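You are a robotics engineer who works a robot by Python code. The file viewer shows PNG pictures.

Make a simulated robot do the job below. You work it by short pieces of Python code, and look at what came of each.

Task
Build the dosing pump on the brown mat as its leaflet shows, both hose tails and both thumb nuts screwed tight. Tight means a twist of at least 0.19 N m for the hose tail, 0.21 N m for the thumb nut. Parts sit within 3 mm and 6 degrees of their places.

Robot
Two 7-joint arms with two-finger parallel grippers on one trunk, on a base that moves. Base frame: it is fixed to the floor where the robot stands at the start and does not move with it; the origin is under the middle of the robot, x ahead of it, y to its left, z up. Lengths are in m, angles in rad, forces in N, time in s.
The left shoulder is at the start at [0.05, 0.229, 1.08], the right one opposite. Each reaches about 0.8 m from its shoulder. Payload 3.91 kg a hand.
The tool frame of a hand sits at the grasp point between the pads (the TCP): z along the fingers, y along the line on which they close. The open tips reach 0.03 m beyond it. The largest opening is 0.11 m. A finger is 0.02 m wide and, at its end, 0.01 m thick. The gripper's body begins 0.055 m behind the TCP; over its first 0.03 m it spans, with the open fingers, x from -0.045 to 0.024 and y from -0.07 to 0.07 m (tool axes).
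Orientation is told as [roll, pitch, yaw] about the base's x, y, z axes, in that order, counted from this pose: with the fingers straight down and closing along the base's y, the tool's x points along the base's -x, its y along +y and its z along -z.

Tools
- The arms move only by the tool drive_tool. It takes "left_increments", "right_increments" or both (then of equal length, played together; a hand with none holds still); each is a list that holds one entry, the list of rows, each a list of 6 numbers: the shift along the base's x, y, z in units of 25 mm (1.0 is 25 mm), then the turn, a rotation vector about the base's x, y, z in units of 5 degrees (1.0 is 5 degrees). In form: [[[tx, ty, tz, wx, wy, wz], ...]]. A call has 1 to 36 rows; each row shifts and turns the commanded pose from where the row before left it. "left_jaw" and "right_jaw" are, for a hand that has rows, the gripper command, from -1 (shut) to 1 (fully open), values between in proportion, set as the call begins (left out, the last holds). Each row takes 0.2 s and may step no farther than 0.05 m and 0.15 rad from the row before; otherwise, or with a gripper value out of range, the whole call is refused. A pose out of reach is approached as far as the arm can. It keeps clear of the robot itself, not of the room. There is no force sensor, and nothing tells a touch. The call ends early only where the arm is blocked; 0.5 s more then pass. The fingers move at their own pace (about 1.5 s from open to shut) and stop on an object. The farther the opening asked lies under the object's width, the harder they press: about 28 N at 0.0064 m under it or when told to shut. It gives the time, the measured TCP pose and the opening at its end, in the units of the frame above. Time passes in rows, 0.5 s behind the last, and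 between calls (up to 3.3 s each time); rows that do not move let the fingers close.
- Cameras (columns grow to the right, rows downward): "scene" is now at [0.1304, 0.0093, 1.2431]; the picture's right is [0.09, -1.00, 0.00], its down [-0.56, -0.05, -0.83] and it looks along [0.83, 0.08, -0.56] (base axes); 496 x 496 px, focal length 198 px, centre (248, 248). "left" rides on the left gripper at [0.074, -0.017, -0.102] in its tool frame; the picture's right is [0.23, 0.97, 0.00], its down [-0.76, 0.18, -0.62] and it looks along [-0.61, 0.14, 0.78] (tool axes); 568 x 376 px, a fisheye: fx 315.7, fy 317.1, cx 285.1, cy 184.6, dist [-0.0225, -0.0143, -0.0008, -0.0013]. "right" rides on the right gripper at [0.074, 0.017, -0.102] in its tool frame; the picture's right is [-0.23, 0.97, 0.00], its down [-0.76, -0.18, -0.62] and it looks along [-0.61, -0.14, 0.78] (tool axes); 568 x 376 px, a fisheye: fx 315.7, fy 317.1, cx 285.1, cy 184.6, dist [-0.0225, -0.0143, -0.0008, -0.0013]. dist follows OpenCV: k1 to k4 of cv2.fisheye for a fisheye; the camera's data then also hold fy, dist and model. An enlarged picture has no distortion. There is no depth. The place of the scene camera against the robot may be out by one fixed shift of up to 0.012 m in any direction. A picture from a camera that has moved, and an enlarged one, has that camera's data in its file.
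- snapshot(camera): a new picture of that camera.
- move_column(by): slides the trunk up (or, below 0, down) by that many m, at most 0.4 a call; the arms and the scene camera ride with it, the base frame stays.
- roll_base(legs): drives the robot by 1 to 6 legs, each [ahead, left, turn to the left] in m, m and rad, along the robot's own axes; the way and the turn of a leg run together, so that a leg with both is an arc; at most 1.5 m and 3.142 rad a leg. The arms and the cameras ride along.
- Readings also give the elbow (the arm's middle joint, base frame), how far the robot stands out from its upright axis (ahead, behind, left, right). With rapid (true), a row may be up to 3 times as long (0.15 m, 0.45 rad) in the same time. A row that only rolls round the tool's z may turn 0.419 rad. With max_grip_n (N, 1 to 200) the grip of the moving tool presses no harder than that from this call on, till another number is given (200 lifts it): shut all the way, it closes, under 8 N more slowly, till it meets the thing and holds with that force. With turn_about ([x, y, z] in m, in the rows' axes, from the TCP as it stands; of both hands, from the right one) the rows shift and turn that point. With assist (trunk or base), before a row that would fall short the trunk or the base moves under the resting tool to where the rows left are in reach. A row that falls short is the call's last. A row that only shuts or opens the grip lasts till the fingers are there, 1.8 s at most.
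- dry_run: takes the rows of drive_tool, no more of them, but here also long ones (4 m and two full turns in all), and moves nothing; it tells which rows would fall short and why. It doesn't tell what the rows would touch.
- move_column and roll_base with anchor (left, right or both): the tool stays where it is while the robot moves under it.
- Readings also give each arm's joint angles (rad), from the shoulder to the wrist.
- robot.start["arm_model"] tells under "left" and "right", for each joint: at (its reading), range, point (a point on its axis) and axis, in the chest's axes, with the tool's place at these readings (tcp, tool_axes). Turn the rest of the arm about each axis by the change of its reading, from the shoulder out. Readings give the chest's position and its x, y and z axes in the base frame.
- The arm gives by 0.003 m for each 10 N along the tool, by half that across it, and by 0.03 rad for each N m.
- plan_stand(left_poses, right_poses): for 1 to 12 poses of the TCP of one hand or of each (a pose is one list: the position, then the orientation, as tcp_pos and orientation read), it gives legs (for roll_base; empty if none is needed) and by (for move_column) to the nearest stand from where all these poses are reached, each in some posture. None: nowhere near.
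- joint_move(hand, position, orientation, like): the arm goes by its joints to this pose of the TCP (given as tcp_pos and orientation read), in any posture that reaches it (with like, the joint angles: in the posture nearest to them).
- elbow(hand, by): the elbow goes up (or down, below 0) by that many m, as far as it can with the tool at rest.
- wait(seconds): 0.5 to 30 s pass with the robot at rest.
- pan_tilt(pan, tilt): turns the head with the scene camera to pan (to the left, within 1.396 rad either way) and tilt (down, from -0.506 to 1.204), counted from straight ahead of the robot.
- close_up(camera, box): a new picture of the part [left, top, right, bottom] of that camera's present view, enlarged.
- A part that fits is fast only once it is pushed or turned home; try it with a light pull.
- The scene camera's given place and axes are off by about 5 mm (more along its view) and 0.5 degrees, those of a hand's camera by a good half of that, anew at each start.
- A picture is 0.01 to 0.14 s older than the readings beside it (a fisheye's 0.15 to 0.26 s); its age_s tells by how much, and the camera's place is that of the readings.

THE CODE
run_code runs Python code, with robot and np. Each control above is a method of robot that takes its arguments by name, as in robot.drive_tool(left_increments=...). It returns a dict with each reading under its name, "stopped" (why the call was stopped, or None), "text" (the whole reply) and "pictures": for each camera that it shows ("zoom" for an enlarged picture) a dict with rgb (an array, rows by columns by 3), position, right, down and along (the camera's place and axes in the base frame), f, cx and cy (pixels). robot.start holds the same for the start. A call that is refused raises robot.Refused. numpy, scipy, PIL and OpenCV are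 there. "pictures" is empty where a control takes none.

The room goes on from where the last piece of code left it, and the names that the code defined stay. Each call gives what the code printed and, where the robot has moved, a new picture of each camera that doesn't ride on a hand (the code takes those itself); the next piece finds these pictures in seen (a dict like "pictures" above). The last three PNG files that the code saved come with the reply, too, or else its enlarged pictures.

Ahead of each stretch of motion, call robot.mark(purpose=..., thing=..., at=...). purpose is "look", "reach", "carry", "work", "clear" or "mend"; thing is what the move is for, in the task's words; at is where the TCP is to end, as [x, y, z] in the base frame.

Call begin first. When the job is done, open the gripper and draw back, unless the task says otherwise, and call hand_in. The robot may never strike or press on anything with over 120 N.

Request:
begin()

```text
The code runs in /workdir/runs/start0.
t: 0.0
left_tcp_pos: [0.5128, 0.2498, 1.0584]
left_orientation: [-0.001, 0.0, -0.002]
left_finger_gap: 0.1102
left_joint angles: [1.888, 0.723, -1.515, 1.388, -1.377, 1.871, -2.44]
left_elbow: [0.281, 0.4208, 1.1589]
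right_tcp_pos: [0.3262, -0.1365, 1.1624]
right_orientation: [0.003, -0.001, 0.001]
right_finger_gap: 0.1099
right_joint angles: [2.08, 0.641, -1.236, 1.861, -0.939, 2.011, -1.702]
right_elbow: [0.2731, -0.4014, 1.21]
trunk travel left (down, up): [-0.3, 0.203]
robot x, y, heading: [-0.0011, 0.0035, -0.001]
stands out: [0.562, 0.295, 0.483, 0.465]
chest position: [-0.0004, -0.0001, 1.0799]
chest axes: [[1.0, 0.0, 0.0], [0.0, 1.0, 0.0], [0.0, 0.0, 1.0]]
head pan, tilt: [0.091, 0.593]
at 0 s; pictures: scene
```

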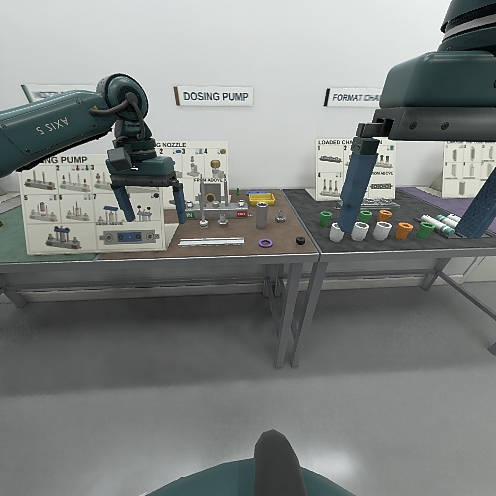

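```python
print(robot.start.keys())
for k,v in robot.start.items():
    if k not in('pictures',): print(k, v)
p=robot.start['pictures']['scene']
print({k:v for k,v in p.items() if k!='rgb'})
r=robot.close_up(camera='scene',box=[160,130,325,270])
print(r['text'])
r=robot.close_up(camera='scene',box=[15,130,185,270])
r=robot.snapshot(camera='left')
from PIL import Image
print({k:v for k,v in r['pictures']['left'].items() if k!='rgb'})
```

```text
dict_keys(['stopped', 'text', 't', 'left_tcp_pos', 'left_orientation', 'left_finger_gap', 'left_joint angles', 'left_elbow', 'right_tcp_pos', 'right_orientation', 'right_finger_gap', 'right_joint angles', 'right_elbow', 'trunk travel left (down, up)', 'robot x, y, heading', 'stands out', 'chest position', 'chest axes', 'head pan, tilt', 'pictures', 'arm_model'])
stopped None
text t: 0.0
left_tcp_pos: [0.5128, 0.2498, 1.0584]
left_orientation: [-0.001, 0.0, -0.002]
left_finger_gap: 0.1102
left_joint angles: [1.888, 0.723, -1.515, 1.388, -1.377, 1.871, -2.44]
left_elbow: [0.281, 0.4208, 1.1589]
right_tcp_pos: [0.3262, -0.1365, 1.1624]
right_orientation: [0.003, -0.001, 0.001]
right_finger_gap: 0.1099
right_joint angles: [2.08, 0.641, -1.236, 1.861, -0.939, 2.011, -1.702]
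right_elbow: [0.2731, -0.4014, 1.21]
trunk travel left (down, up): [-0.3, 0.203]
robot x, y, heading: [-0.0011, 0.0035, -0.001]
stands out: [0.562, 0.295, 0.483, 0.465]
chest position: [-0.0004, -0.0001, 1.0799]
chest axes: [[1.0, 0.0, 0.0], [0.0, 1.0, 0.0], [0.0, 0.0, 1.0]]
head pan, tilt: [0.091, 0.593]
t 0.0
left_tcp_pos [0.5128, 0.2498, 1.0584]
left_orientation [-0.001, 0.0, -0.002]
left_finger_gap 0.1102
left_joint angles [1.888, 0.723, -1.515, 1.388, -1.377, 1.871, -2.44]
left_elbow [0.281, 0.4208, 1.1589]
right_tcp_pos [0.3262, -0.1365, 1.1624]
right_orientation [0.003, -0.001, 0.001]
right_finger_gap 0.1099
right_joint angles [2.08, 0.641, -1.236, 1.861, -0.939, 2.011, -1.702]
right_elbow [0.2731, -0.4014, 1.21]
trunk travel left (down, up) [-0.3, 0.203]
robot x, y, heading [-0.0011, 0.0035, -0.001]
stands out [0.562, 0.295, 0.483, 0.465]
chest position [-0.0004, -0.0001, 1.0799]
chest axes [[1.0, 0.0, 0.0], [0.0, 1.0, 0.0], [0.0, 0.0, 1.0]]
head pan, tilt [0.091, 0.593]
arm_model {'left': {'at': [1.88792, 0.72187, -1.51582, 1.38771, -1.37794, 1.87152, -2.4398], 'range': [[-1.15192, 2.96706], [-0.40143, 2.56563], [-2.56563, 2.56563], [0.03491, 2.51327], [-2.86234, 2.86234], [-2.00713, 2.00713], [-3.00197, 3.00197]], 'point': [[0.05, 0.1646, 0.0], [0.05, 0.229, 0.0], [0.1163, 0.2905, 0.0218], [0.2833, 0.4189, 0.0777], [0.3651, 0.3754, 0.1098], [0.5139, 0.2496, 0.1703], [0.5139, 0.2496, 0.1153]], 'axis': [[0.0, -1.0, 0.0], [-0.3118, 0.0, 0.9501], [-0.7131, -0.6608, -0.234], [0.3459, -0.0413, -0.9374], [-0.7294, 0.6166, -0.2963], [0.6455, 0.7637, 0.0], [0.0, 0.0, 1.0]], 'slides': [False, False, False, False, False, False, False], 'tcp': [0.5139, 0.2496, -0.0197], 'tool_axes': [[-1.0, -0.0001, 0.0], [-0.0001, 1.0, 0.0], [0.0, 0.0, -1.0]]}, 'right': {'at': [2.07956, 0.63984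, -1.23587, 1.86017, -0.93811, 2.00992, -1.7017], 'range': [[-1.15192, 2.96706], [-0.40143, 2.56563], [-2.56563, 2.56563], [0.03491, 2.51327], [-2.86234, 2.86234], [-2.00713, 2.00713], [-3.00197, 3.00197]], 'point': [[0.05, -0.1646, 0.0], [0.05, -0.229, 0.0], [0.1152, -0.2845, 0.0363], [0.2738, -0.3989, 0.1324], [0.3005, -0.32, 0.1841], [0.3247, -0.1371, 0.2711], [0.3247, -0.137, 0.2161]], 'axis': [[0.0, -1.0, 0.0], [0.4871, 0.0, -0.8733], [0.7006, -0.597, 0.3908], [-0.6314, -0.2637, 0.7292], [0.1185, 0.8965, 0.4268], [-0.9914, 0.1311, -0.0002], [0.0004, 0.0018, -1.0]], 'slides': [False, False, False, False, False, False, False], 'tcp': [0.3248, -0.1367, 0.0811], 'tool_axes': [[-1.0, 0.0006, -0.0004], [0.0006, 1.0, 0.0018], [0.0004, 0.0018, -1.0]]}}
{'position': array([0.1304, 0.0093, 1.2431]), 'right': array([ 0.0915, -0.9958,  0.    ]), 'down': array([-0.5562, -0.0511, -0.8295]), 'along': array([ 0.826 ,  0.0759, -0.5585]), 'f': 198.0, 'cx': 248.0, 'cy': 248.0, 'age_s': 0.022}
3.01 times; it has an f, cx and cy of its own
{'position': array([0.4406, 0.2335, 1.1629]), 'right': array([-2.277e-01,  9.737e-01, -5.000e-04]), 'down': array([0.762 , 0.1786, 0.6225]), 'along': array([ 0.6062,  0.1414, -0.7826]), 'f': 315.7, 'cx': 285.1, 'cy': 184.6, 'fy': 317.1, 'dist': array([-0.0225, -0.0143, -0.0008, -0.0013]), 'model': 'fisheye', 'age_s': 0.174}
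at 0 s; pictures: 002_zoom.png, 003_zoom.png
```

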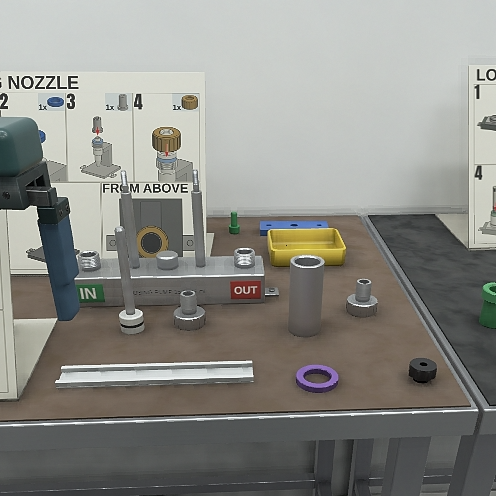

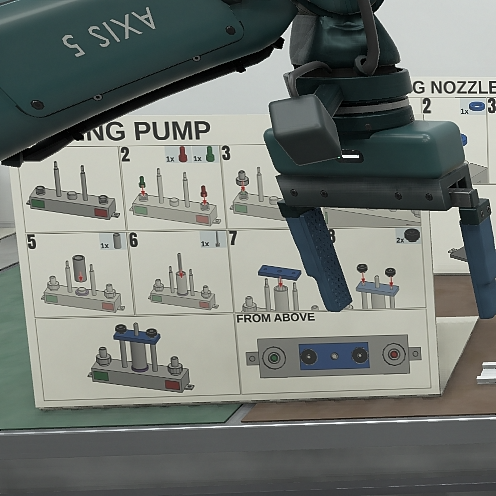

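```python
from PIL import Image
def save(r,name,cam=None):
    pics=r['pictures'] if 'pictures' in r else r
    cam=cam or list(pics.keys())[0]
    Image.fromarray(pics[cam]['rgb']).save(name)
    return pics[cam]
l0=save(robot.snapshot(camera='left'),'l0.png')
r0=save(robot.snapshot(camera='right'),'r0.png')
```

```text
at 0 s; pictures: l0.png, r0.png
```

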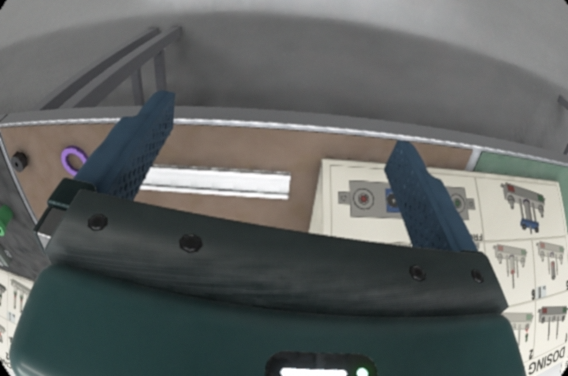

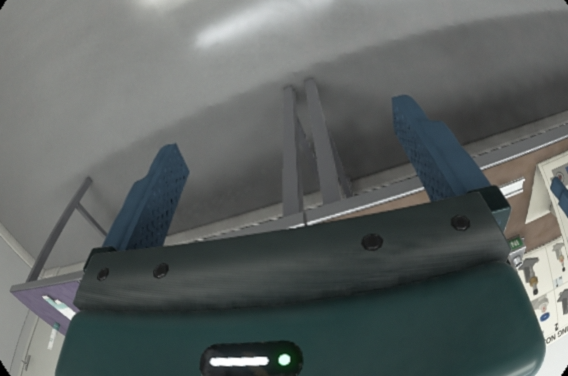

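```python
r=robot.close_up(camera='scene',box=[15,160,98,243]);save(r,'a.png')
r=robot.close_up(camera='scene',box=[85,160,168,243]);save(r,'b.png')
r=robot.close_up(camera='scene',box=[85,190,168,273]);save(r,'c.png')
```

```text
at 0 s; pictures: a.png, b.png, c.png
```

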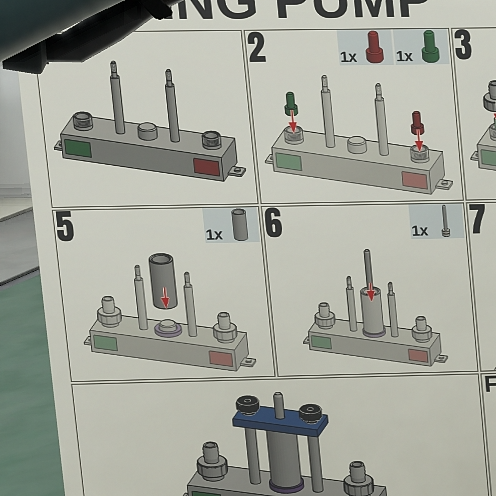

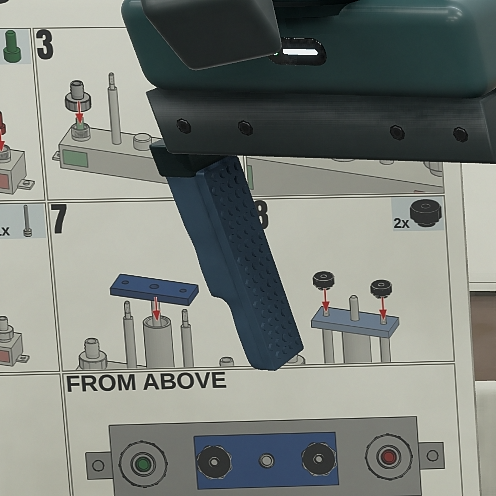

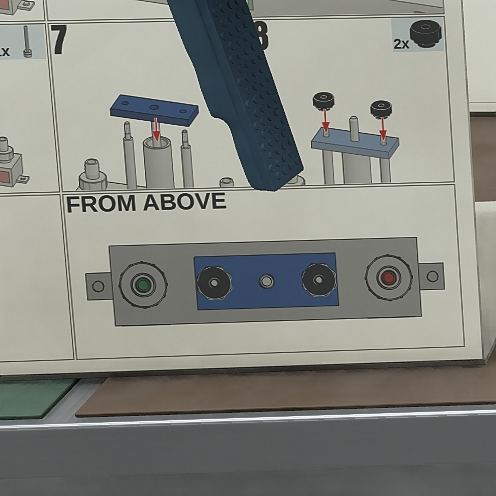

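```python
r=robot.close_up(camera='scene',box=[170,175,253,258]);za=save(r,'a.png')
r=robot.close_up(camera='scene',box=[230,175,313,258]);zb=save(r,'b.png')
r=robot.close_up(camera='scene',box=[30,200,113,283]);save(r,'c.png')
print({k:v for k,v in za.items() if k!='rgb'})
```

```text
{'position': array([0.1304, 0.0093, 1.2431]), 'right': array([ 0.0915, -0.9958,  0.    ]), 'down': array([-0.5562, -0.0511, -0.8295]), 'along': array([ 0.826 ,  0.0759, -0.5585]), 'f': 1183.5, 'cx': 466.1, 'cy': 436.2, 'age_s': 0.022}
at 0 s; pictures: a.png, b.png, c.png
```

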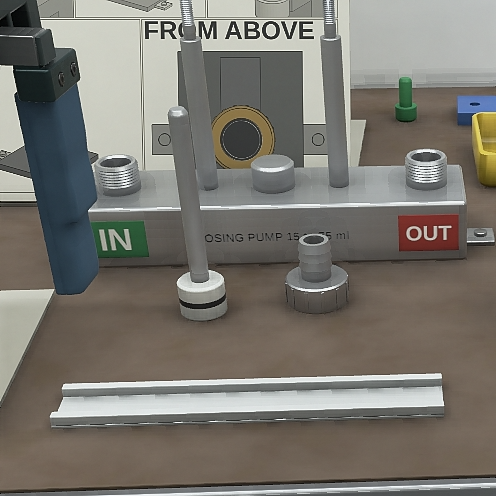

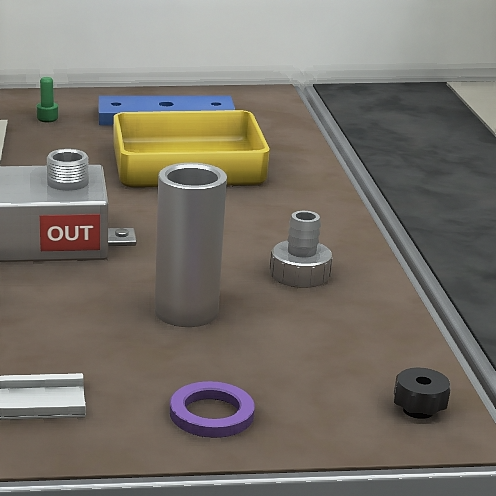

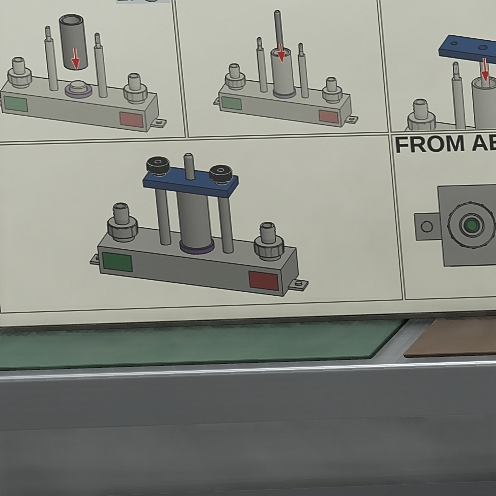

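```python
import cv2
def ray(p,u,v):
    if p.get('model')=='fisheye':
        K=np.array([[p['f'],0,p['cx']],[0,p['fy'],p['cy']],[0,0,1]])
        xd=(u-p['cx'])/p['f']; yd=(v-p['cy'])/p['fy']
        rd=np.hypot(xd,yd); th=rd; k=p['dist']
        for i in range(30):
            th=rd/(1+k[0]*th**2+k[1]*th**4+k[2]*th**6+k[3]*th**8)
        s=np.sin(th)/max(rd,1e-9)
        d=p['right']*xd*s+p['down']*yd*s+p['along']*np.cos(th)
    else:
        d=p['right']*(u-p['cx'])/p['f']+p['down']*(v-p['cy'])/p.get('fy',p['f'])+p['along']
    return np.array(p['position'],float), d/np.linalg.norm(d)
def proj(p,X):
    d=np.array(X,float)-p['position']
    x,y,z=d@p['right'],d@p['down'],d@p['along']
    if p.get('model')=='fisheye':
        r=np.hypot(x,y); th=np.arctan2(r,z); k=p['dist']
        td=th*(1+k[0]*th**2+k[1]*th**4+k[2]*th**6+k[3]*th**8)
        return np.array([p['cx']+p['f']*td*x/r, p['cy']+p['fy']*td*y/r])
    return np.array([p['cx']+p['f']*x/z,p['cy']+p.get('fy',p['f'])*y/z])
def onz(p,u,v,z):
    o,d=ray(p,u,v); return o+d*(z-o[2])/d[2]
def tri(*obs):
    A=np.zeros((3,3));b=np.zeros(3);rs=[]
    for p,u,v in obs:
        o,d=ray(p,u,v);M=np.eye(3)-np.outer(d,d);A+=M;b+=M@o;rs.append((o,M))
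    X=np.linalg.solve(A,b)
    return X,[round(float(np.linalg.norm(M@(X-o))),4) for o,M in rs]
np.set_printoptions(precision=4,suppress=True)
r=robot.close_up(camera='left',box=[0,110,150,210]);zl=save(r,'a.png')
r=robot.close_up(camera='left',box=[180,130,330,230]);zl2=save(r,'b.png')
print(tri((zb,212,403),(l0,76,160)))
print(tri((zb,423,380),(l0,18,160)))
print(tri((za,51,413),(l0,291,173)))
print({k:v for k,v in zl.items() if k!='rgb'})
```

```text
(array([0.6904, 0.0063, 0.8812]), [0.0087, 0.0087])
(array([ 0.7063, -0.1108,  0.8912]), [0.0101, 0.0101])
(array([0.6297, 0.2792, 0.9033]), [0.0051, 0.0051])
{'position': array([0.4406, 0.2335, 1.1629]), 'right': array([-0.2277,  0.9737, -0.0005]), 'down': array([0.762 , 0.1786, 0.6225]), 'along': array([ 0.6062,  0.1414, -0.7826]), 'f': 601.7, 'cx': 844.4, 'cy': 357.6, 'age_s': 0.174}
at 0 s; pictures: a.png, b.png
```

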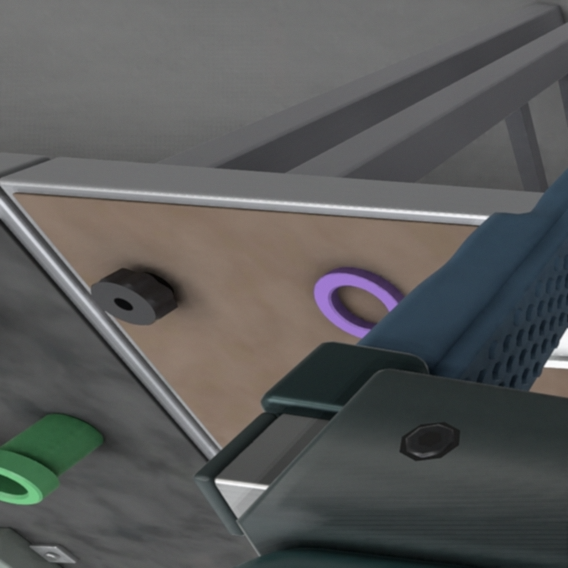

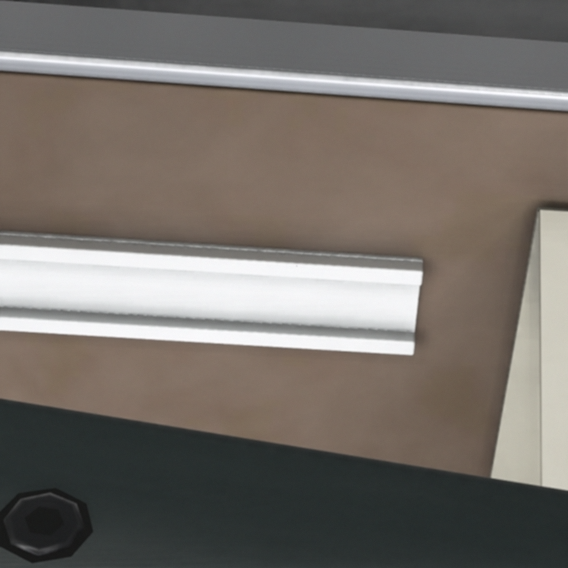

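```python
print(tri((zb,423,380),(zl,122,304)))
print(tri((za,51,413),(zl2,422,258)))
print(tri((za,63,384),(zl2,413,353)))
for z in (0.86,0.875,0.89):
  print(z)
  for n,p,u,v in [('ring',zb,212,412),('nut',zb,421,408),('tailR',zb,301,275),('cyl',zb,188,312),('green',zb,47,117),('plateL',zb,99,123),('plateR',zb,234,123),('trayFL',zb,120,184),('trayFR',zb,266,183),('piston',za,203,309),('tailL',za,317,302),('bodyFR',za,466,258),('bodyFL',za,97,266),('edgeR',zb,490,470),('edgeL',za,0,488),('leafletFR',za,0,400),('leafletBR',za,54,290),('backR',zb,297,86)]:
    print('  ',n,onz(p,u,v,z))
```

```text
(array([ 0.7111, -0.1129,  0.8922]), [0.0065, 0.0065])
(array([0.6286, 0.2786, 0.904 ]), [0.0051, 0.0051])
(array([0.6677, 0.2868, 0.8981]), [0.0037, 0.0037])
0.86
   ring [0.7285 0.0016 0.86  ]
   nut [ 0.7444 -0.1234  0.86  ]
   tailR [ 0.9187 -0.0594  0.86  ]
   cyl [0.8541 0.0204 0.86  ]
   green [1.2419 0.1703 0.86  ]
   plateL [1.2295 0.1185 0.86  ]
   plateR [ 1.2413 -0.0098  0.86  ]
   trayFL [1.0793 0.0859 0.86  ]
   trayFR [ 1.0928 -0.0374  0.86  ]
   piston [0.8368 0.2564 0.86  ]
   tailL [0.8543 0.1802 0.86  ]
   bodyFR [0.9342 0.0832 0.86  ]
   bodyFL [0.8958 0.3528 0.86  ]
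   edgeR [ 0.6829 -0.1534  0.86  ]
   edgeL [0.6235 0.3093 0.86  ]
   leafletFR [0.7103 0.3468 0.86  ]
   leafletBR [0.8553 0.3697 0.86  ]
   backR [ 1.3606 -0.0743  0.86  ]
0.875
   ring [0.7051 0.0019 0.875 ]
   nut [ 0.7204 -0.1182  0.875 ]
   tailR [ 0.8878 -0.0567  0.875 ]
   cyl [0.8258 0.0199 0.875 ]
   green [1.1984 0.164  0.875 ]
   plateL [1.1865 0.1143 0.875 ]
   plateR [ 1.1978 -0.0091  0.875 ]
   trayFL [1.0421 0.0829 0.875 ]
   trayFR [ 1.0551 -0.0356  0.875 ]
   piston [0.8091 0.2468 0.875 ]
   tailL [0.8259 0.1735 0.875 ]
   bodyFR [0.9027 0.0803 0.875 ]
   bodyFL [0.8658 0.3394 0.875 ]
   edgeR [ 0.6613 -0.1471  0.875 ]
   edgeL [0.6042 0.2976 0.875 ]
   leafletFR [0.6876 0.3336 0.875 ]
   leafletBR [0.8269 0.3555 0.875 ]
   backR [ 1.3124 -0.0711  0.875 ]
0.89
   ring [0.6817 0.0022 0.89  ]
   nut [ 0.6963 -0.113   0.89  ]
   tailR [ 0.857 -0.054  0.89 ]
   cyl [0.7974 0.0195 0.89  ]
   green [1.1549 0.1577 0.89  ]
   plateL [1.1434 0.11   0.89  ]
   plateR [ 1.1543 -0.0083  0.89  ]
   trayFL [1.005  0.0799 0.89  ]
   trayFR [ 1.0175 -0.0337  0.89  ]
   piston [0.7815 0.2371 0.89  ]
   tailL [0.7976 0.1668 0.89  ]
   bodyFR [0.8712 0.0774 0.89  ]
   bodyFL [0.8358 0.3259 0.89  ]
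   edgeR [ 0.6397 -0.1407  0.89  ]
   edgeL [0.5849 0.2858 0.89  ]
   leafletFR [0.6649 0.3204 0.89  ]
   leafletBR [0.7985 0.3414 0.89  ]
   backR [ 1.2642 -0.0678  0.89  ]
at 0 s; pictures: none, as the robot has not moved
```

```python
robot.mark(purpose='look',thing='dosing pump parts on the brown mat',at=[0.3262,-0.1365,1.36])
r=robot.move_column(by=0.2)
print(r['text'])
r=robot.pan_tilt(pan=0.2,tilt=0.95)
print(r['text'])
s1=r['pictures'].get('scene')
if s1: print({k:v for k,v in s1.items() if k!='rgb'})
```

```text
t: 3.0
left_tcp_pos: [0.5141, 0.2492, 1.2591]
left_orientation: [-0.001, 0.0, -0.002]
left_finger_gap: 0.1102
left_joint angles: [1.89, 0.723, -1.518, 1.386, -1.377, 1.871, -2.442]
left_elbow: [0.2822, 0.4193, 1.3574]
right_tcp_pos: [0.3254, -0.1374, 1.3617]
right_orientation: [0.003, -0.001, 0.0]
right_finger_gap: 0.1099
right_joint angles: [2.082, 0.639, -1.236, 1.857, -0.935, 2.012, -1.702]
right_elbow: [0.2733, -0.3983, 1.4143]
trunk travel left (down, up): [-0.5, 0.003]
robot x, y, heading: [-0.0011, 0.0035, -0.001]
stands out: [0.562, 0.295, 0.482, 0.465]
chest position: [0.0006, -0.0002, 1.2782]
chest axes: [[1.0, 0.0, -0.0002], [0.0, 1.0, -0.0001], [0.0002, 0.0001, 1.0]]
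head pan, tilt: [0.093, 0.593]
t: 4.2
left_tcp_pos: [0.5141, 0.2493, 1.2605]
left_orientation: [-0.001, 0.0, -0.002]
left_finger_gap: 0.1102
left_joint angles: [1.892, 0.721, -1.518, 1.386, -1.375, 1.873, -2.442]
left_elbow: [0.2822, 0.4193, 1.3574]
right_tcp_pos: [0.3252, -0.1374, 1.3619]
right_orientation: [0.003, -0.001, 0.001]
right_finger_gap: 0.1099
right_joint angles: [2.082, 0.639, -1.236, 1.857, -0.937, 2.012, -1.702]
right_elbow: [0.2733, -0.3983, 1.4143]
trunk travel left (down, up): [-0.5, 0.003]
robot x, y, heading: [-0.0011, 0.0035, -0.001]
stands out: [0.562, 0.295, 0.482, 0.465]
chest position: [0.0004, -0.0003, 1.2782]
chest axes: [[1.0, 0.0, 0.0], [0.0, 1.0, 0.0], [0.0, 0.0, 1.0]]
head pan, tilt: [0.202, 0.949]
at 4 s; pictures: scene
```

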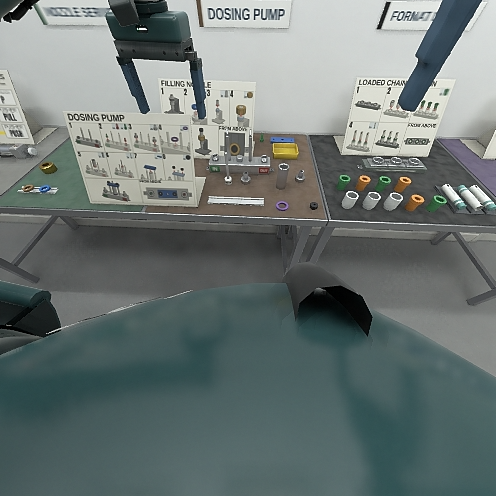

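```python
s1=seen['scene']; print({k:v for k,v in s1.items() if k!='rgb'})
r=robot.close_up(camera='scene',box=[100,112,183,195]);save(r,'a.png')
r=robot.close_up(camera='scene',box=[200,125,283,208]);zc=save(r,'b.png')
r=robot.close_up(camera='scene',box=[245,130,328,213]);zd=save(r,'c.png')
```

```text
{'position': array([0.1094, 0.0164, 1.4087]), 'right': array([ 0.2002, -0.9797,  0.    ]), 'down': array([-0.7967, -0.1628, -0.582 ]), 'along': array([ 0.5702,  0.1165, -0.8132]), 'f': 198.0, 'cx': 248.0, 'cy': 248.0, 'age_s': 0.023}
at 4 s; pictures: a.png, b.png, c.png
```

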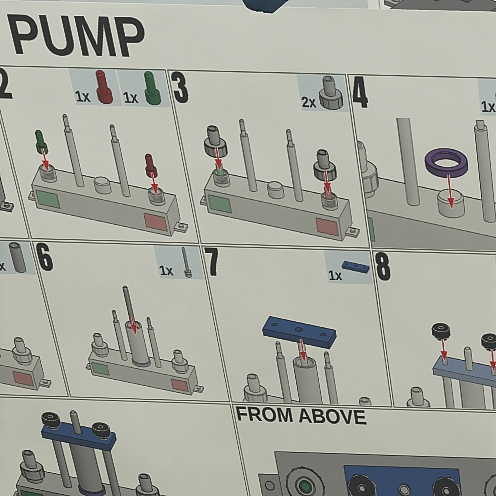

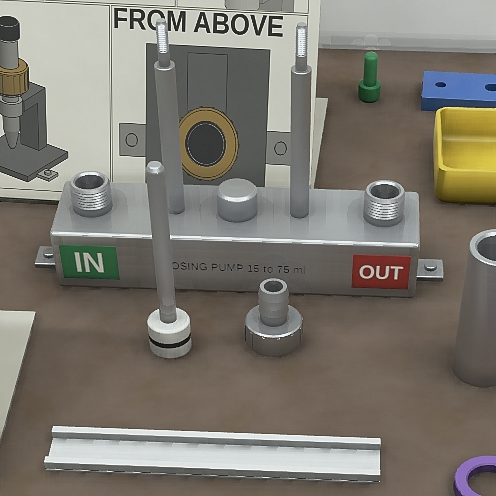

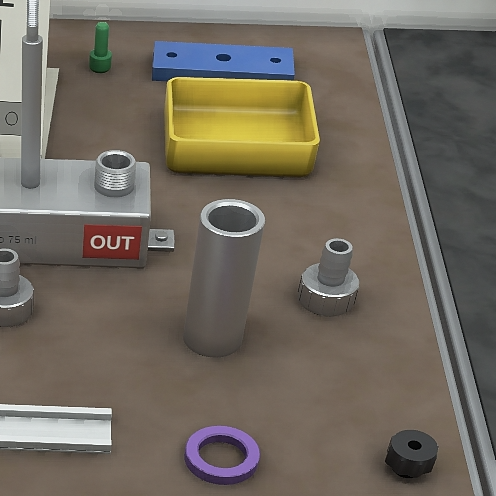

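```python
for n,a,b in [('nut hole',(zb,424,380),(zd,414,445)),('tailR top',(zb,306,216),(zd,339,246)),('cyl top',(zb,193,175),(zd,233,217)),('green top',(zb,47,78),(zd,102,24)),('plate mid',(zb,166,103),(zd,223,57)),('OUT top',(zb,68,154),(zd,116,159)),('screwR',(zb,122,232),(zd,161,237)),('ring',(zb,212,402),(zd,222,450)),('IN top',(za,116,160),(zc,90,180)),('piston top',(za,177,108),(zc,155,164)),('tailL top',(za,314,240),(zc,273,287)),('spigot',(za,272,164),(zc,237,190)),('chan FL',(za,51,425),(zc,45,471)),('chan FR',(za,444,414),(zc,381,481))]:
    print(n,tri(a,b))
r=robot.close_up(camera='scene',box=[50,70,270,220]);ze=save(r,'a.png')
r=robot.close_up(camera='scene',box=[85,120,145,180]);save(r,'b.png')
r=robot.close_up(camera='scene',box=[170,140,253,223]);zf=save(r,'c.png')
```

```text
nut hole (array([ 0.7176, -0.1158,  0.8956]), [0.0007, 0.0007])
tailR top (array([ 0.8871, -0.0557,  0.9194]), [0.0003, 0.0003])
cyl top (array([0.8252, 0.0206, 0.9701]), [0.0001, 0.0001])
green top (array([1.1857, 0.1613, 0.9152]), [0.0002, 0.0002])
plate mid (array([1.199 , 0.0539, 0.8913]), [0.0001, 0.0001])
OUT top (array([0.9263, 0.1107, 0.9426]), [0.0002, 0.0002])
screwR (array([0.9276, 0.0723, 0.8843]), [0.0003, 0.0003])
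ring (array([0.7028, 0.0027, 0.8832]), [0.0004, 0.0004])
IN top (array([0.8934, 0.3231, 0.9434]), [0.0003, 0.0003])
piston top (array([0.8029, 0.243 , 1.0125]), [0.0003, 0.0003])
tailL top (array([0.8264, 0.1725, 0.9198]), [0.0002, 0.0002])
spigot (array([0.9138, 0.2183, 0.9363]), [0.0004, 0.0004])
chan FL (array([0.6541, 0.2883, 0.8822]), [0.0, 0.0])
chan FR (array([0.6964, 0.0737, 0.875 ]), [0.0003, 0.0003])
at 4 s; pictures: a.png, b.png, c.png
```

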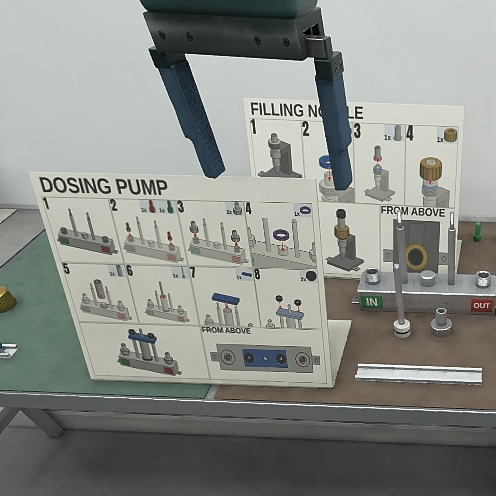

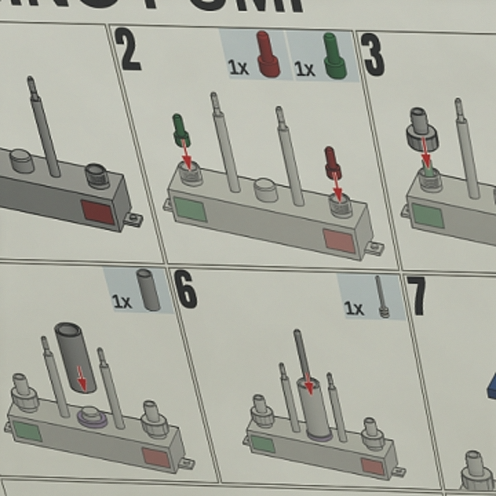

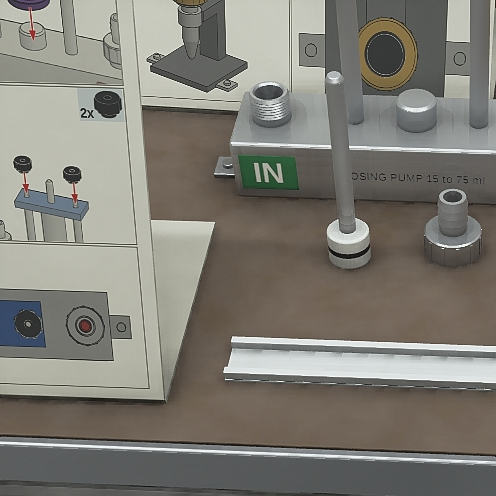

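```python
def P(x,y,z,yaw=0,pitch=0,roll=0): return [x,y,z,roll,pitch,yaw]
tests={
 'far':[P(1.186,.161,.905,0.13),P(1.2,.054,.9,0.13+1.57)],
 'green':[P(1.186,.161,.905,0.13)],
 'pump':[P(.893,.323,.97,0.13),P(.926,.11,.97,0.13),P(.91,.218,1.16,0.13)],
 'near':[P(.718,-.116,.9,0.13),P(.703,0,.9,.13),P(.893,.323,.97,0.13),P(.926,.11,.97,0.13),P(.91,.218,1.16,0.13)],
 'all':[P(1.186,.161,.905,0.13),P(1.2,.054,.9,0.13+1.57),P(.718,-.116,.9,0.13),P(.703,0,.9,.13),P(.893,.323,.97,0.13),P(.926,.11,.97,0.13),P(.91,.218,1.16,0.13)],
}
for k,v in tests.items():
    try:
        r=robot.plan_stand(right_poses=v); print(k,'R',r['text'])
        r=robot.plan_stand(left_poses=v); print(k,'L',r['text'])
    except Exception as e: print(k,e)
for n,u,v,z in [('edge1',0,437,.875),('edge2',496,456,.875),('mat1',0,425,.875),('mat2',496,444,.875),('leafFR',164,401,.875),('leafBR',215,223,.875)]:
    print(n,onz(zf,u,v,z))
```

```text
far R legs: [[0.45, 0.15, 0.0], [0.0, 0.0, 1.571]]
by: -0.3
far L legs: [[0.45, 0.15, 0.0], [0.0, 0.0, -1.571]]
by: -0.3
green R legs: [[0.45, 0.15, 0.0], [0.0, 0.0, 1.571]]
by: -0.3
green L legs: [[0.45, 0.225, 0.0], [0.0, 0.0, -1.571]]
by: -0.3
pump R legs: [[0.375, 0.3, 0.0], [0.0, 0.0, 0.262]]
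by: 0.0
pump L legs: [[0.375, 0.0, 0.0], [0.0, 0.0, -0.262]]
by: 0.0
near R legs: [[0.375, 0.3, 0.0], [0.0, 0.0, 0.262]]
by: 0.0
near L legs: [[0.375, 0.0, 0.0], [0.0, 0.0, -0.262]]
by: 0.0
all R legs: [[0.45, 0.15, 0.0], [0.0, 0.0, 1.571]]
by: -0.3
all L legs: None
by: None
edge1 [0.5837 0.4151 0.875 ]
edge2 [0.6303 0.1037 0.875 ]
mat1 [0.5938 0.4197 0.875 ]
mat2 [0.6406 0.1057 0.875 ]
leafFR [0.6359 0.3246 0.875 ]
leafBR [0.8252 0.3535 0.875 ]
at 4 s; pictures: scene
```

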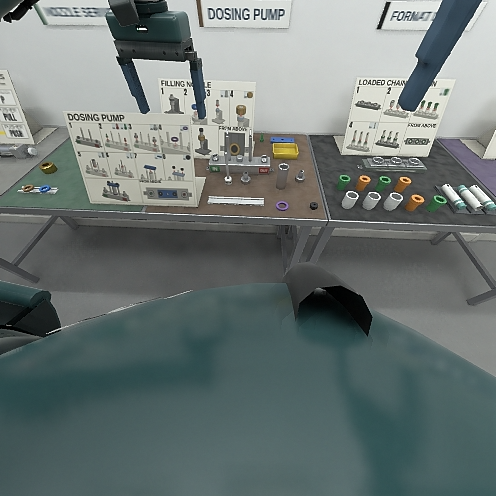

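```python
from scipy.spatial.transform import Rotation as Rot
from scipy.optimize import least_squares
AM=robot.start['arm_model']
R0=np.array([[-1,0,0],[0,1,0],[0,0,-1.]])
def ori2R(o): return Rot.from_euler('xyz',o).as_matrix()@R0
def R2ori(R): return Rot.from_matrix(R@R0.T).as_euler('xyz')
def rodr(a,t):
    a=np.asarray(a,float);a=a/np.linalg.norm(a);K=np.array([[0,-a[2],a[1]],[a[2],0,-a[0]],[-a[1],a[0],0]])
    return np.eye(3)+np.sin(t)*K+(1-np.cos(t))*K@K
def fk(hand,q,full=False):
    m=AM[hand];R=np.eye(3);t=np.zeros(3);pts=[];axs=[]
    for i in range(7):
        p=np.array(m['point'][i]);a=np.array(m['axis'][i])
        pts.append(R@p+t);axs.append(R@a)
        Ri=rodr(a,q[i]-m['at'][i]);t=t+R@(p-Ri@p);R=R@Ri
    pos=R@np.array(m['tcp'])+t;Rt=R@np.array(m['tool_axes']).T
    return (pos,Rt,np.array(pts),np.array(axs)) if full else (pos,Rt)
def Rz(a): return rodr([0,0,1],a)
def ik(hand,pos,R,q0,it=80,mg=0.03):
    lim=np.array(AM[hand]['range']);q=np.array(q0,float)
    for k in range(it):
        p,Rt,pts,ax=fk(hand,q,True)
        e=np.r_[pos-p,0.2*Rot.from_matrix(R@Rt.T).as_rotvec()]
        if np.linalg.norm(e)<2e-4:break
        J=np.r_[np.cross(ax,p-pts).T,0.2*ax.T]
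        free=np.ones(7,bool)
        for _ in range(3):
            Jf=J*free;dq=Jf.T@np.linalg.solve(Jf@Jf.T+1e-4*np.eye(6),e)
            dq*=min(1,0.3/max(1e-9,np.abs(dq).max()))
            bad=((q+dq<lim[:,0]+mg)&(dq<0))|((q+dq>lim[:,1]-mg)&(dq>0))
            if not (bad&free).any():break
            free&=~bad
        q=np.clip(q+dq,lim[:,0]+mg,lim[:,1]-mg)
    return q,np.linalg.norm(e)
def tochest(stand,pos,R):
    x,y,h,z=stand;Q=Rz(h).T
    return Q@(np.array(pos)-[x,y,z]),Q@R
TH=np.radians(8.5);U=np.array([np.cos(TH),np.sin(TH),0]);V=np.array([-np.sin(TH),np.cos(TH),0])
def uv(X): return np.array([X@U,X@V,X[2]])
def xy(u,v,z): return U*u+V*v+np.array([0,0,z])
for d in (0.9,0.95,1.0,1.05,1.1):
  for vv in (0.1,):
    a=xy(d,vv+0.229,1.25);b=xy(d,vv-0.229,1.25)
    r=robot.plan_stand(left_poses=[P(*a,TH)],right_poses=[P(*b,TH)]);print(d,vv,r['text'].replace('\n',' '))
    a=xy(d,vv+0.229,0.95);b=xy(d,vv-0.229,0.95)
    r=robot.plan_stand(left_poses=[P(*a,TH)],right_poses=[P(*b,TH)]);print('  low',d,vv,r['text'].replace('\n',' '))
print(fk('right',AM['right']['at'],True)[2])
for q in ([0,0,0,0,0,0,0],):
    print(fk('right',q,True))
```

```text
0.9 0.1 legs: [[0.45, 0.15, 0.0]] by: 0.0
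  low 0.9 0.1 legs: [[0.45, 0.15, 0.0]] by: 0.0
0.95 0.1 legs: [[0.45, 0.225, 0.0]] by: 0.0
  low 0.95 0.1 legs: [[0.45, 0.15, 0.0]] by: 0.0
1.0 0.1 legs: [[0.45, 0.225, 0.0]] by: 0.0
  low 1.0 0.1 legs: [[0.45, 0.225, 0.0]] by: -0.1
1.05 0.1 legs: [[0.45, 0.225, 0.0], [0.0, 0.0, 0.262]] by: 0.0
  low 1.05 0.1 legs: [[0.45, 0.225, 0.0]] by: -0.1
1.1 0.1 legs: None by: None
  low 1.1 0.1 legs: None by: None
[[ 0.05   -0.1646  0.    ]
 [ 0.05   -0.229   0.    ]
 [ 0.1152 -0.2845  0.0363]
 [ 0.2738 -0.3989  0.1324]
 [ 0.3005 -0.32    0.1841]
 [ 0.3247 -0.1371  0.2711]
 [ 0.3247 -0.137   0.2161]]
(array([ 0.0501, -0.229 , -0.7999]), array([[-1.    , -0.    ,  0.0001],
       [-0.    ,  1.    ,  0.    ],
       [-0.0001,  0.    , -1.    ]]), array([[ 0.05  , -0.1646,  0.    ],
       [ 0.05  , -0.229 ,  0.    ],
       [ 0.0499, -0.229 , -0.093 ],
       [ 0.07  , -0.229 , -0.31  ],
       [ 0.0499, -0.2291, -0.4059],
       [ 0.05  , -0.229 , -0.6099],
       [ 0.05  , -0.229 , -0.6649]]), array([[ 0.    , -1.    ,  0.    ],
       [-1.    ,  0.    , -0.    ],
       [ 0.    ,  0.0001, -1.    ],
       [-0.    , -1.    , -0.0001],
       [ 0.0001,  0.0001, -1.    ],
       [ 0.0001, -1.    , -0.0001],
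       [ 0.0001,  0.    , -1.    ]]))
at 4 s; pictures: scene
```

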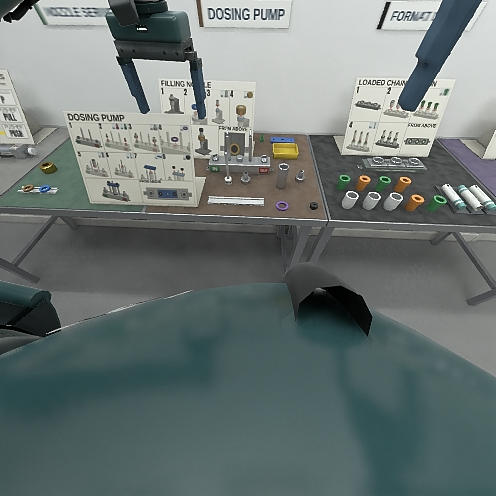

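```python
def onplane(p,u,v,n,c):
    o,d=ray(p,u,v); return o+d*(c-o@n)/(d@n)
a=onz(ze,335,388,.875);b=onz(ze,91,379,.875);print('leaf bottom',uv(a),uv(b))
n=(b-a)/np.linalg.norm(b-a)
print('top right',uv(onplane(ze,314,180,n,a@n)),'top left',uv(onplane(ze,30,172,n,b@n)))
s0=robot.start['pictures']['scene']
print('nozzle TR',uv(tri((ze,464,106),(s0,160+205/3.006,130+72/3.006))[0]))
print('nozzle bottom',uv(onz(zc,0,200,.875)),uv(onz(zc,60,202,.875)),uv(onz(zf,143,107,.875)),uv(onz(zf,240,112,.875)))
print('nozzle base back',uv(onz(zc,328,98,.875)),uv(onz(zd,58,68,.875)),uv(onz(zd,49,158,.875)))
print('rodL shoulder',uv(tri((za,191,40),(zc,164,65))[0]),'rodR shoulder',uv(tri((za,331,39),(zc,301,69))[0]))
print('rod tops',uv(onplane(zc,162,23,U,0.932)),uv(onplane(zc,302,25,U,0.932)))
print('rod feet',uv(onplane(zc,176,210,U,0.932)),uv(onplane(zc,299,213,U,0.932)))
for n_,u_,v_ in [('tray BL',169,78),('tray BR',312,82),('tray FR',319,140),('tray FL',166,138)]:
    print(n_,uv(onz(zd,u_,v_,0.905)))
print(uv(tri((zb,269,148),(zd,319,140))[0]))
print('wall',uv(onz(zd,200,22,.875)), uv(onz(zd,364,27,.875)))
r=robot.close_up(camera='scene',box=[200,120,283,203]);zg=save(r,'a.png')
```

```text
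leaf bottom [0.6771 0.2226 0.875 ] [0.6769 0.6546 0.875 ]
top right [0.8054 0.2227 1.145 ] top left [0.8312 0.6547 1.1372]
nozzle TR [1.6105 0.037  1.022 ]
nozzle bottom [1.0181 0.2838 0.875 ] [1.0177 0.2342 0.875 ] [1.0215 0.3146 0.875 ] [1.0183 0.2337 0.875 ]
nozzle base back [1.1995 0.0208 0.875 ] [1.1999 0.0218 0.875 ] [1.0503 0.0243 0.875 ]
rodL shoulder [0.9364 0.1268 1.0229] rodR shoulder [0.9388 0.0345 1.0215]
rod tops [0.932  0.1253 1.0512] [0.932  0.0339 1.0521]
rod feet [0.932  0.126  0.9218] [0.932  0.0348 0.9224]
tray BL [ 1.1267 -0.0734  0.905 ]
tray BR [ 1.1265 -0.1932  0.905 ]
tray FR [ 1.0352 -0.1905  0.905 ]
tray FL [ 1.0317 -0.069   0.905 ]
[ 1.0308 -0.1897  0.9074]
wall [ 1.2939 -0.1092  0.875 ] [ 1.2922 -0.2628  0.875 ]
at 4 s; pictures: a.png
```

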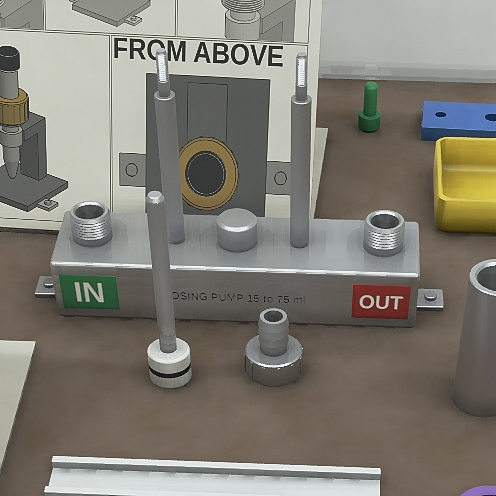

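```python
ZM=0.875
# obstacles in table coords (u,v,z): boxes (center, axes, half), cylinders (u,v,z0,z1,r)
def board(u0,v0,v1,u1=0.133,h=0.272):
    L=np.hypot(u1,h);a=np.array([u1,0,h])/L;n=np.array([h,0,-u1])/L
    return (np.array([u0+u1/2,(v0+v1)/2,ZM+h/2])+n*0.002,np.array([a,[0,1,0],n]),np.array([L/2,(v1-v0)/2,0.003]))
def abox(u0,u1,v0,v1,z0,z1): return (np.array([u0+u1,v0+v1,z0+z1])/2,np.eye(3),np.array([u1-u0,v1-v0,z1-z0])/2)
BOX={'pumpleaf':board(0.677,0.222,0.655),'nozleaf':board(1.018,0.023,0.455),'wall':abox(1.30,1.5,-2,2,0,2.5),'table':abox(0.638,1.3,-2,2,0.78,ZM),
     'tray':abox(1.03,1.128,-0.194,-0.069,ZM,0.908),'body':abox(0.902,0.962,-0.052,0.212,ZM,0.922)}
CYL={'rodL':(0.932,0.126,0.92,1.023,0.007),'rodR':(0.932,0.034,0.92,1.023,0.007),'rodLt':(0.932,0.126,1.02,1.056,0.0045),'rodRt':(0.932,0.034,1.02,1.056,0.0045),
     'piston':(0.83,0.1217,ZM,1.014,0.006),'cyl':(0.819,-0.1016,ZM,0.971,0.021),'tailL':(0.843,0.0485,ZM,0.92,0.02),'tailR':(0.869,-0.186,ZM,0.92,0.02)}
W2T=np.array([U,V,[0,0,1]])
def sdf(Pw,skip=()):
    Q=Pw@W2T.T;out={}
    for k,(c,A,h) in BOX.items():
        if k in skip:continue
        d=np.abs((Q-c)@A.T)-h;out[k]=np.linalg.norm(np.maximum(d,0),axis=1)+np.minimum(d.max(1),0)
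    for k,(u,v,z0,z1,r) in CYL.items():
        if k in skip:continue
        d=np.c_[np.hypot(Q[:,0]-u,Q[:,1]-v)-r,np.abs(Q[:,2]-(z0+z1)/2)-(z1-z0)/2];out[k]=np.linalg.norm(np.maximum(d,0),axis=1)+np.minimum(d.max(1),0)
    return out
def boxpts(x0,x1,y0,y1,z0,z1,s=0.006):
    g=[np.linspace(a,b,max(2,int(round((b-a)/s))+1)) for a,b in((x0,x1),(y0,y1),(z0,z1))]
    G=np.array(np.meshgrid(*g,indexing='ij')).reshape(3,-1).T
    m=(G[:,0]==x0)|(G[:,0]==x1)|(G[:,1]==y0)|(G[:,1]==y1)|(G[:,2]==z0)|(G[:,2]==z1)
    return G[m]
BODY=boxpts(-0.045,0.024,-0.07,0.07,-0.085,-0.055);BODY2=boxpts(-0.045,0.036,-0.072,0.072,-0.125,-0.085,0.01)
def handpts(gap,hand='right'):
    f=boxpts(-0.01,0.01,gap/2,gap/2+0.01,0.0,0.03,0.005);f2=boxpts(-0.011,0.011,gap/2,gap/2+0.017,-0.055,0.0,0.006)
    F=np.r_[f,f2];F=np.r_[F,F*[1,-1,1]]
    s=1 if hand=='right' else -1
    return {'fing':(F,0),'body':(BODY,0),'body2':(BODY2,0),'cam':(np.array([[0.082,0.019*s,-0.112]]),0.028),'wrist':(np.array([[0,0,-0.14],[0,0,-0.165],[0,0,-0.19]]),0.05)}
def clear(pos,R,gap,skip=(),arm=None,hand='right',allp=False):
    parts={k:(pos+P_@R.T,r) for k,(P_,r) in handpts(gap,hand).items()}
    if arm is not None:
        sh,el,wr=arm;t=np.linspace(0,1,14)[:,None]
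        parts['fore']=(el+(wr-el)*t,0.052);parts['upper']=(sh+(el-sh)*t,0.06)
    res=[]
    for k,(Pw,r) in parts.items():
        for o,d in sdf(Pw,skip).items(): res.append((round(float(d.min()-r),4),k,o))
    res.sort();return res if allp else res[:3]
def toolR(yaw,tilt=0):
    # yaw rel. table (deg); tilt>0 leans the wrist toward the camera side (tool +x)
    return Rz(TH+np.radians(yaw))@rodr([0,1,0],-np.radians(tilt))@R0
def armw(stand,hand,q):
    p,Rt,pts,ax=fk(hand,q,True);Q=Rz(stand[2]);o=np.array([stand[0],stand[1],stand[3]])
    return [Q@pts[i]+o for i in (1,3,5)]
def mkstand(u,v,h,z=1.278):
    p=xy(u,v,0);return (p[0],p[1],TH+np.radians(h),z)
qR=AM['right']['at']
for h in (10,20,30):
  st=mkstand(0.47,0.11,h)
  for yaw,tilt in ((90,15),(90,25),(60,20),(60,30),(45,30),(30,35),(90,0)):
    R=toolR(yaw,tilt);tip=xy(1.1965,-0.016,0.905);pos=tip-R[:,2]*0.026
    q,e=ik('right',*tochest(st,pos,R),qR)
    a=armw(st,'right',q)
    print(h,yaw,tilt,'err %.3f'%e,q.round(2),'reach %.3f'%np.linalg.norm(a[2]-a[0]),clear(pos,R,0.03,skip=('table',),arm=a)[:2])
```

```text
10 90 15 err 0.144 [ 1.51  0.55 -2.27  1.22 -2.25  0.32 -2.9 ] reach 0.523 [(0.0315, 'body2', 'wall'), (0.0335, 'body', 'wall')]
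10 90 25 err 0.134 [ 1.54  0.55 -2.4   1.17 -2.21  0.02 -2.9 ] reach 0.531 [(0.0315, 'body2', 'wall'), (0.0335, 'body', 'wall')]
10 60 20 err 0.089 [ 1.54  0.51 -2.24  1.13 -1.76  0.47 -2.9 ] reach 0.536 [(0.017, 'body2', 'nozleaf'), (0.0353, 'body', 'nozleaf')]
10 60 30 err 0.079 [ 1.57  0.52 -2.37  1.15 -1.72  0.21 -2.9 ] reach 0.534 [(0.0298, 'body2', 'nozleaf'), (0.0336, 'body', 'nozleaf')]
10 45 30 err 0.066 [ 1.49  0.58 -2.13  1.09 -1.78  0.4  -2.82] reach 0.542 [(0.0151, 'body2', 'nozleaf'), (0.0315, 'body', 'nozleaf')]
10 30 35 err 0.015 [ 1.48  0.52 -2.17  0.99 -1.49  0.38 -2.86] reach 0.556 [(0.0057, 'body2', 'nozleaf'), (0.0225, 'body', 'nozleaf')]
10 90 0 err 0.149 [ 1.56  0.45 -2.31  1.23 -2.17  0.59 -2.9 ] reach 0.521 [(0.0112, 'body2', 'nozleaf'), (0.0113, 'wrist', 'nozleaf')]
20 90 15 err 0.134 [ 1.52  0.81 -2.25  1.35 -2.28  0.36 -2.9 ] reach 0.502 [(0.0315, 'body2', 'wall'), (0.0335, 'body', 'wall')]
20 90 25 err 0.071 [ 1.22  0.48 -2.52  0.16 -2.78 -1.16 -1.99] reach 0.611 [(0.0315, 'body2', 'wall'), (0.0335, 'body', 'wall')]
20 60 20 err 0.075 [ 1.68  0.7  -2.47  1.27 -1.67  0.36 -2.9 ] reach 0.515 [(0.017, 'body2', 'nozleaf'), (0.0326, 'fore', 'nozleaf')]
20 60 30 err 0.068 [ 1.58  0.81 -2.32  1.29 -1.8   0.25 -2.9 ] reach 0.512 [(0.0298, 'body2', 'nozleaf'), (0.0336, 'body', 'nozleaf')]
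20 45 30 err 0.041 [ 1.61  0.77 -2.38  1.25 -1.67  0.28 -2.78] reach 0.518 [(0.0151, 'body2', 'nozleaf'), (0.0315, 'body', 'nozleaf')]
20 30 35 err 0.000 [ 1.16  0.88 -1.55  1.17 -1.84  0.6  -2.92] reach 0.531 [(0.0057, 'body2', 'nozleaf'), (0.0225, 'body', 'nozleaf')]
20 90 0 err 0.135 [ 1.61  0.67 -2.38  1.35 -2.15  0.61 -2.9 ] reach 0.501 [(0.0112, 'body2', 'nozleaf'), (0.0113, 'wrist', 'nozleaf')]
30 90 15 err 0.117 [ 1.68  0.99 -2.53  1.42 -2.22  0.24 -2.9 ] reach 0.489 [(0.0315, 'body2', 'wall'), (0.0335, 'body', 'wall')]
30 90 25 err 0.074 [ 1.13  0.68 -2.51  0.12 -2.68 -1.27 -2.03] reach 0.611 [(0.0315, 'body2', 'wall'), (0.0335, 'body', 'wall')]
30 60 20 err 0.068 [ 1.65  1.03 -2.33  1.39 -1.81  0.47 -2.9 ] reach 0.494 [(0.017, 'body2', 'nozleaf'), (0.0253, 'fore', 'nozleaf')]
30 60 30 err 0.062 [ 1.6   1.1  -2.33  1.41 -1.89  0.25 -2.87] reach 0.491 [(0.0298, 'body2', 'nozleaf'), (0.0336, 'body', 'nozleaf')]
30 45 30 err 0.030 [ 1.69  1.04 -2.45  1.36 -1.6   0.28 -2.89] reach 0.499 [(0.0151, 'body2', 'nozleaf'), (0.0315, 'body', 'nozleaf')]
30 30 35 err 0.000 [ 1.16  1.17 -1.65  1.35 -1.87  0.5  -2.76] reach 0.502 [(0.0057, 'body2', 'nozleaf'), (0.0225, 'body', 'nozleaf')]
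30 90 0 err 0.132 [ 1.56  0.96 -2.25  1.46 -2.23  0.72 -2.9 ] reach 0.481 [(0.0025, 'fore', 'nozleaf'), (0.0112, 'body2', 'nozleaf')]
at 4 s; pictures: none, as the robot has not moved
```

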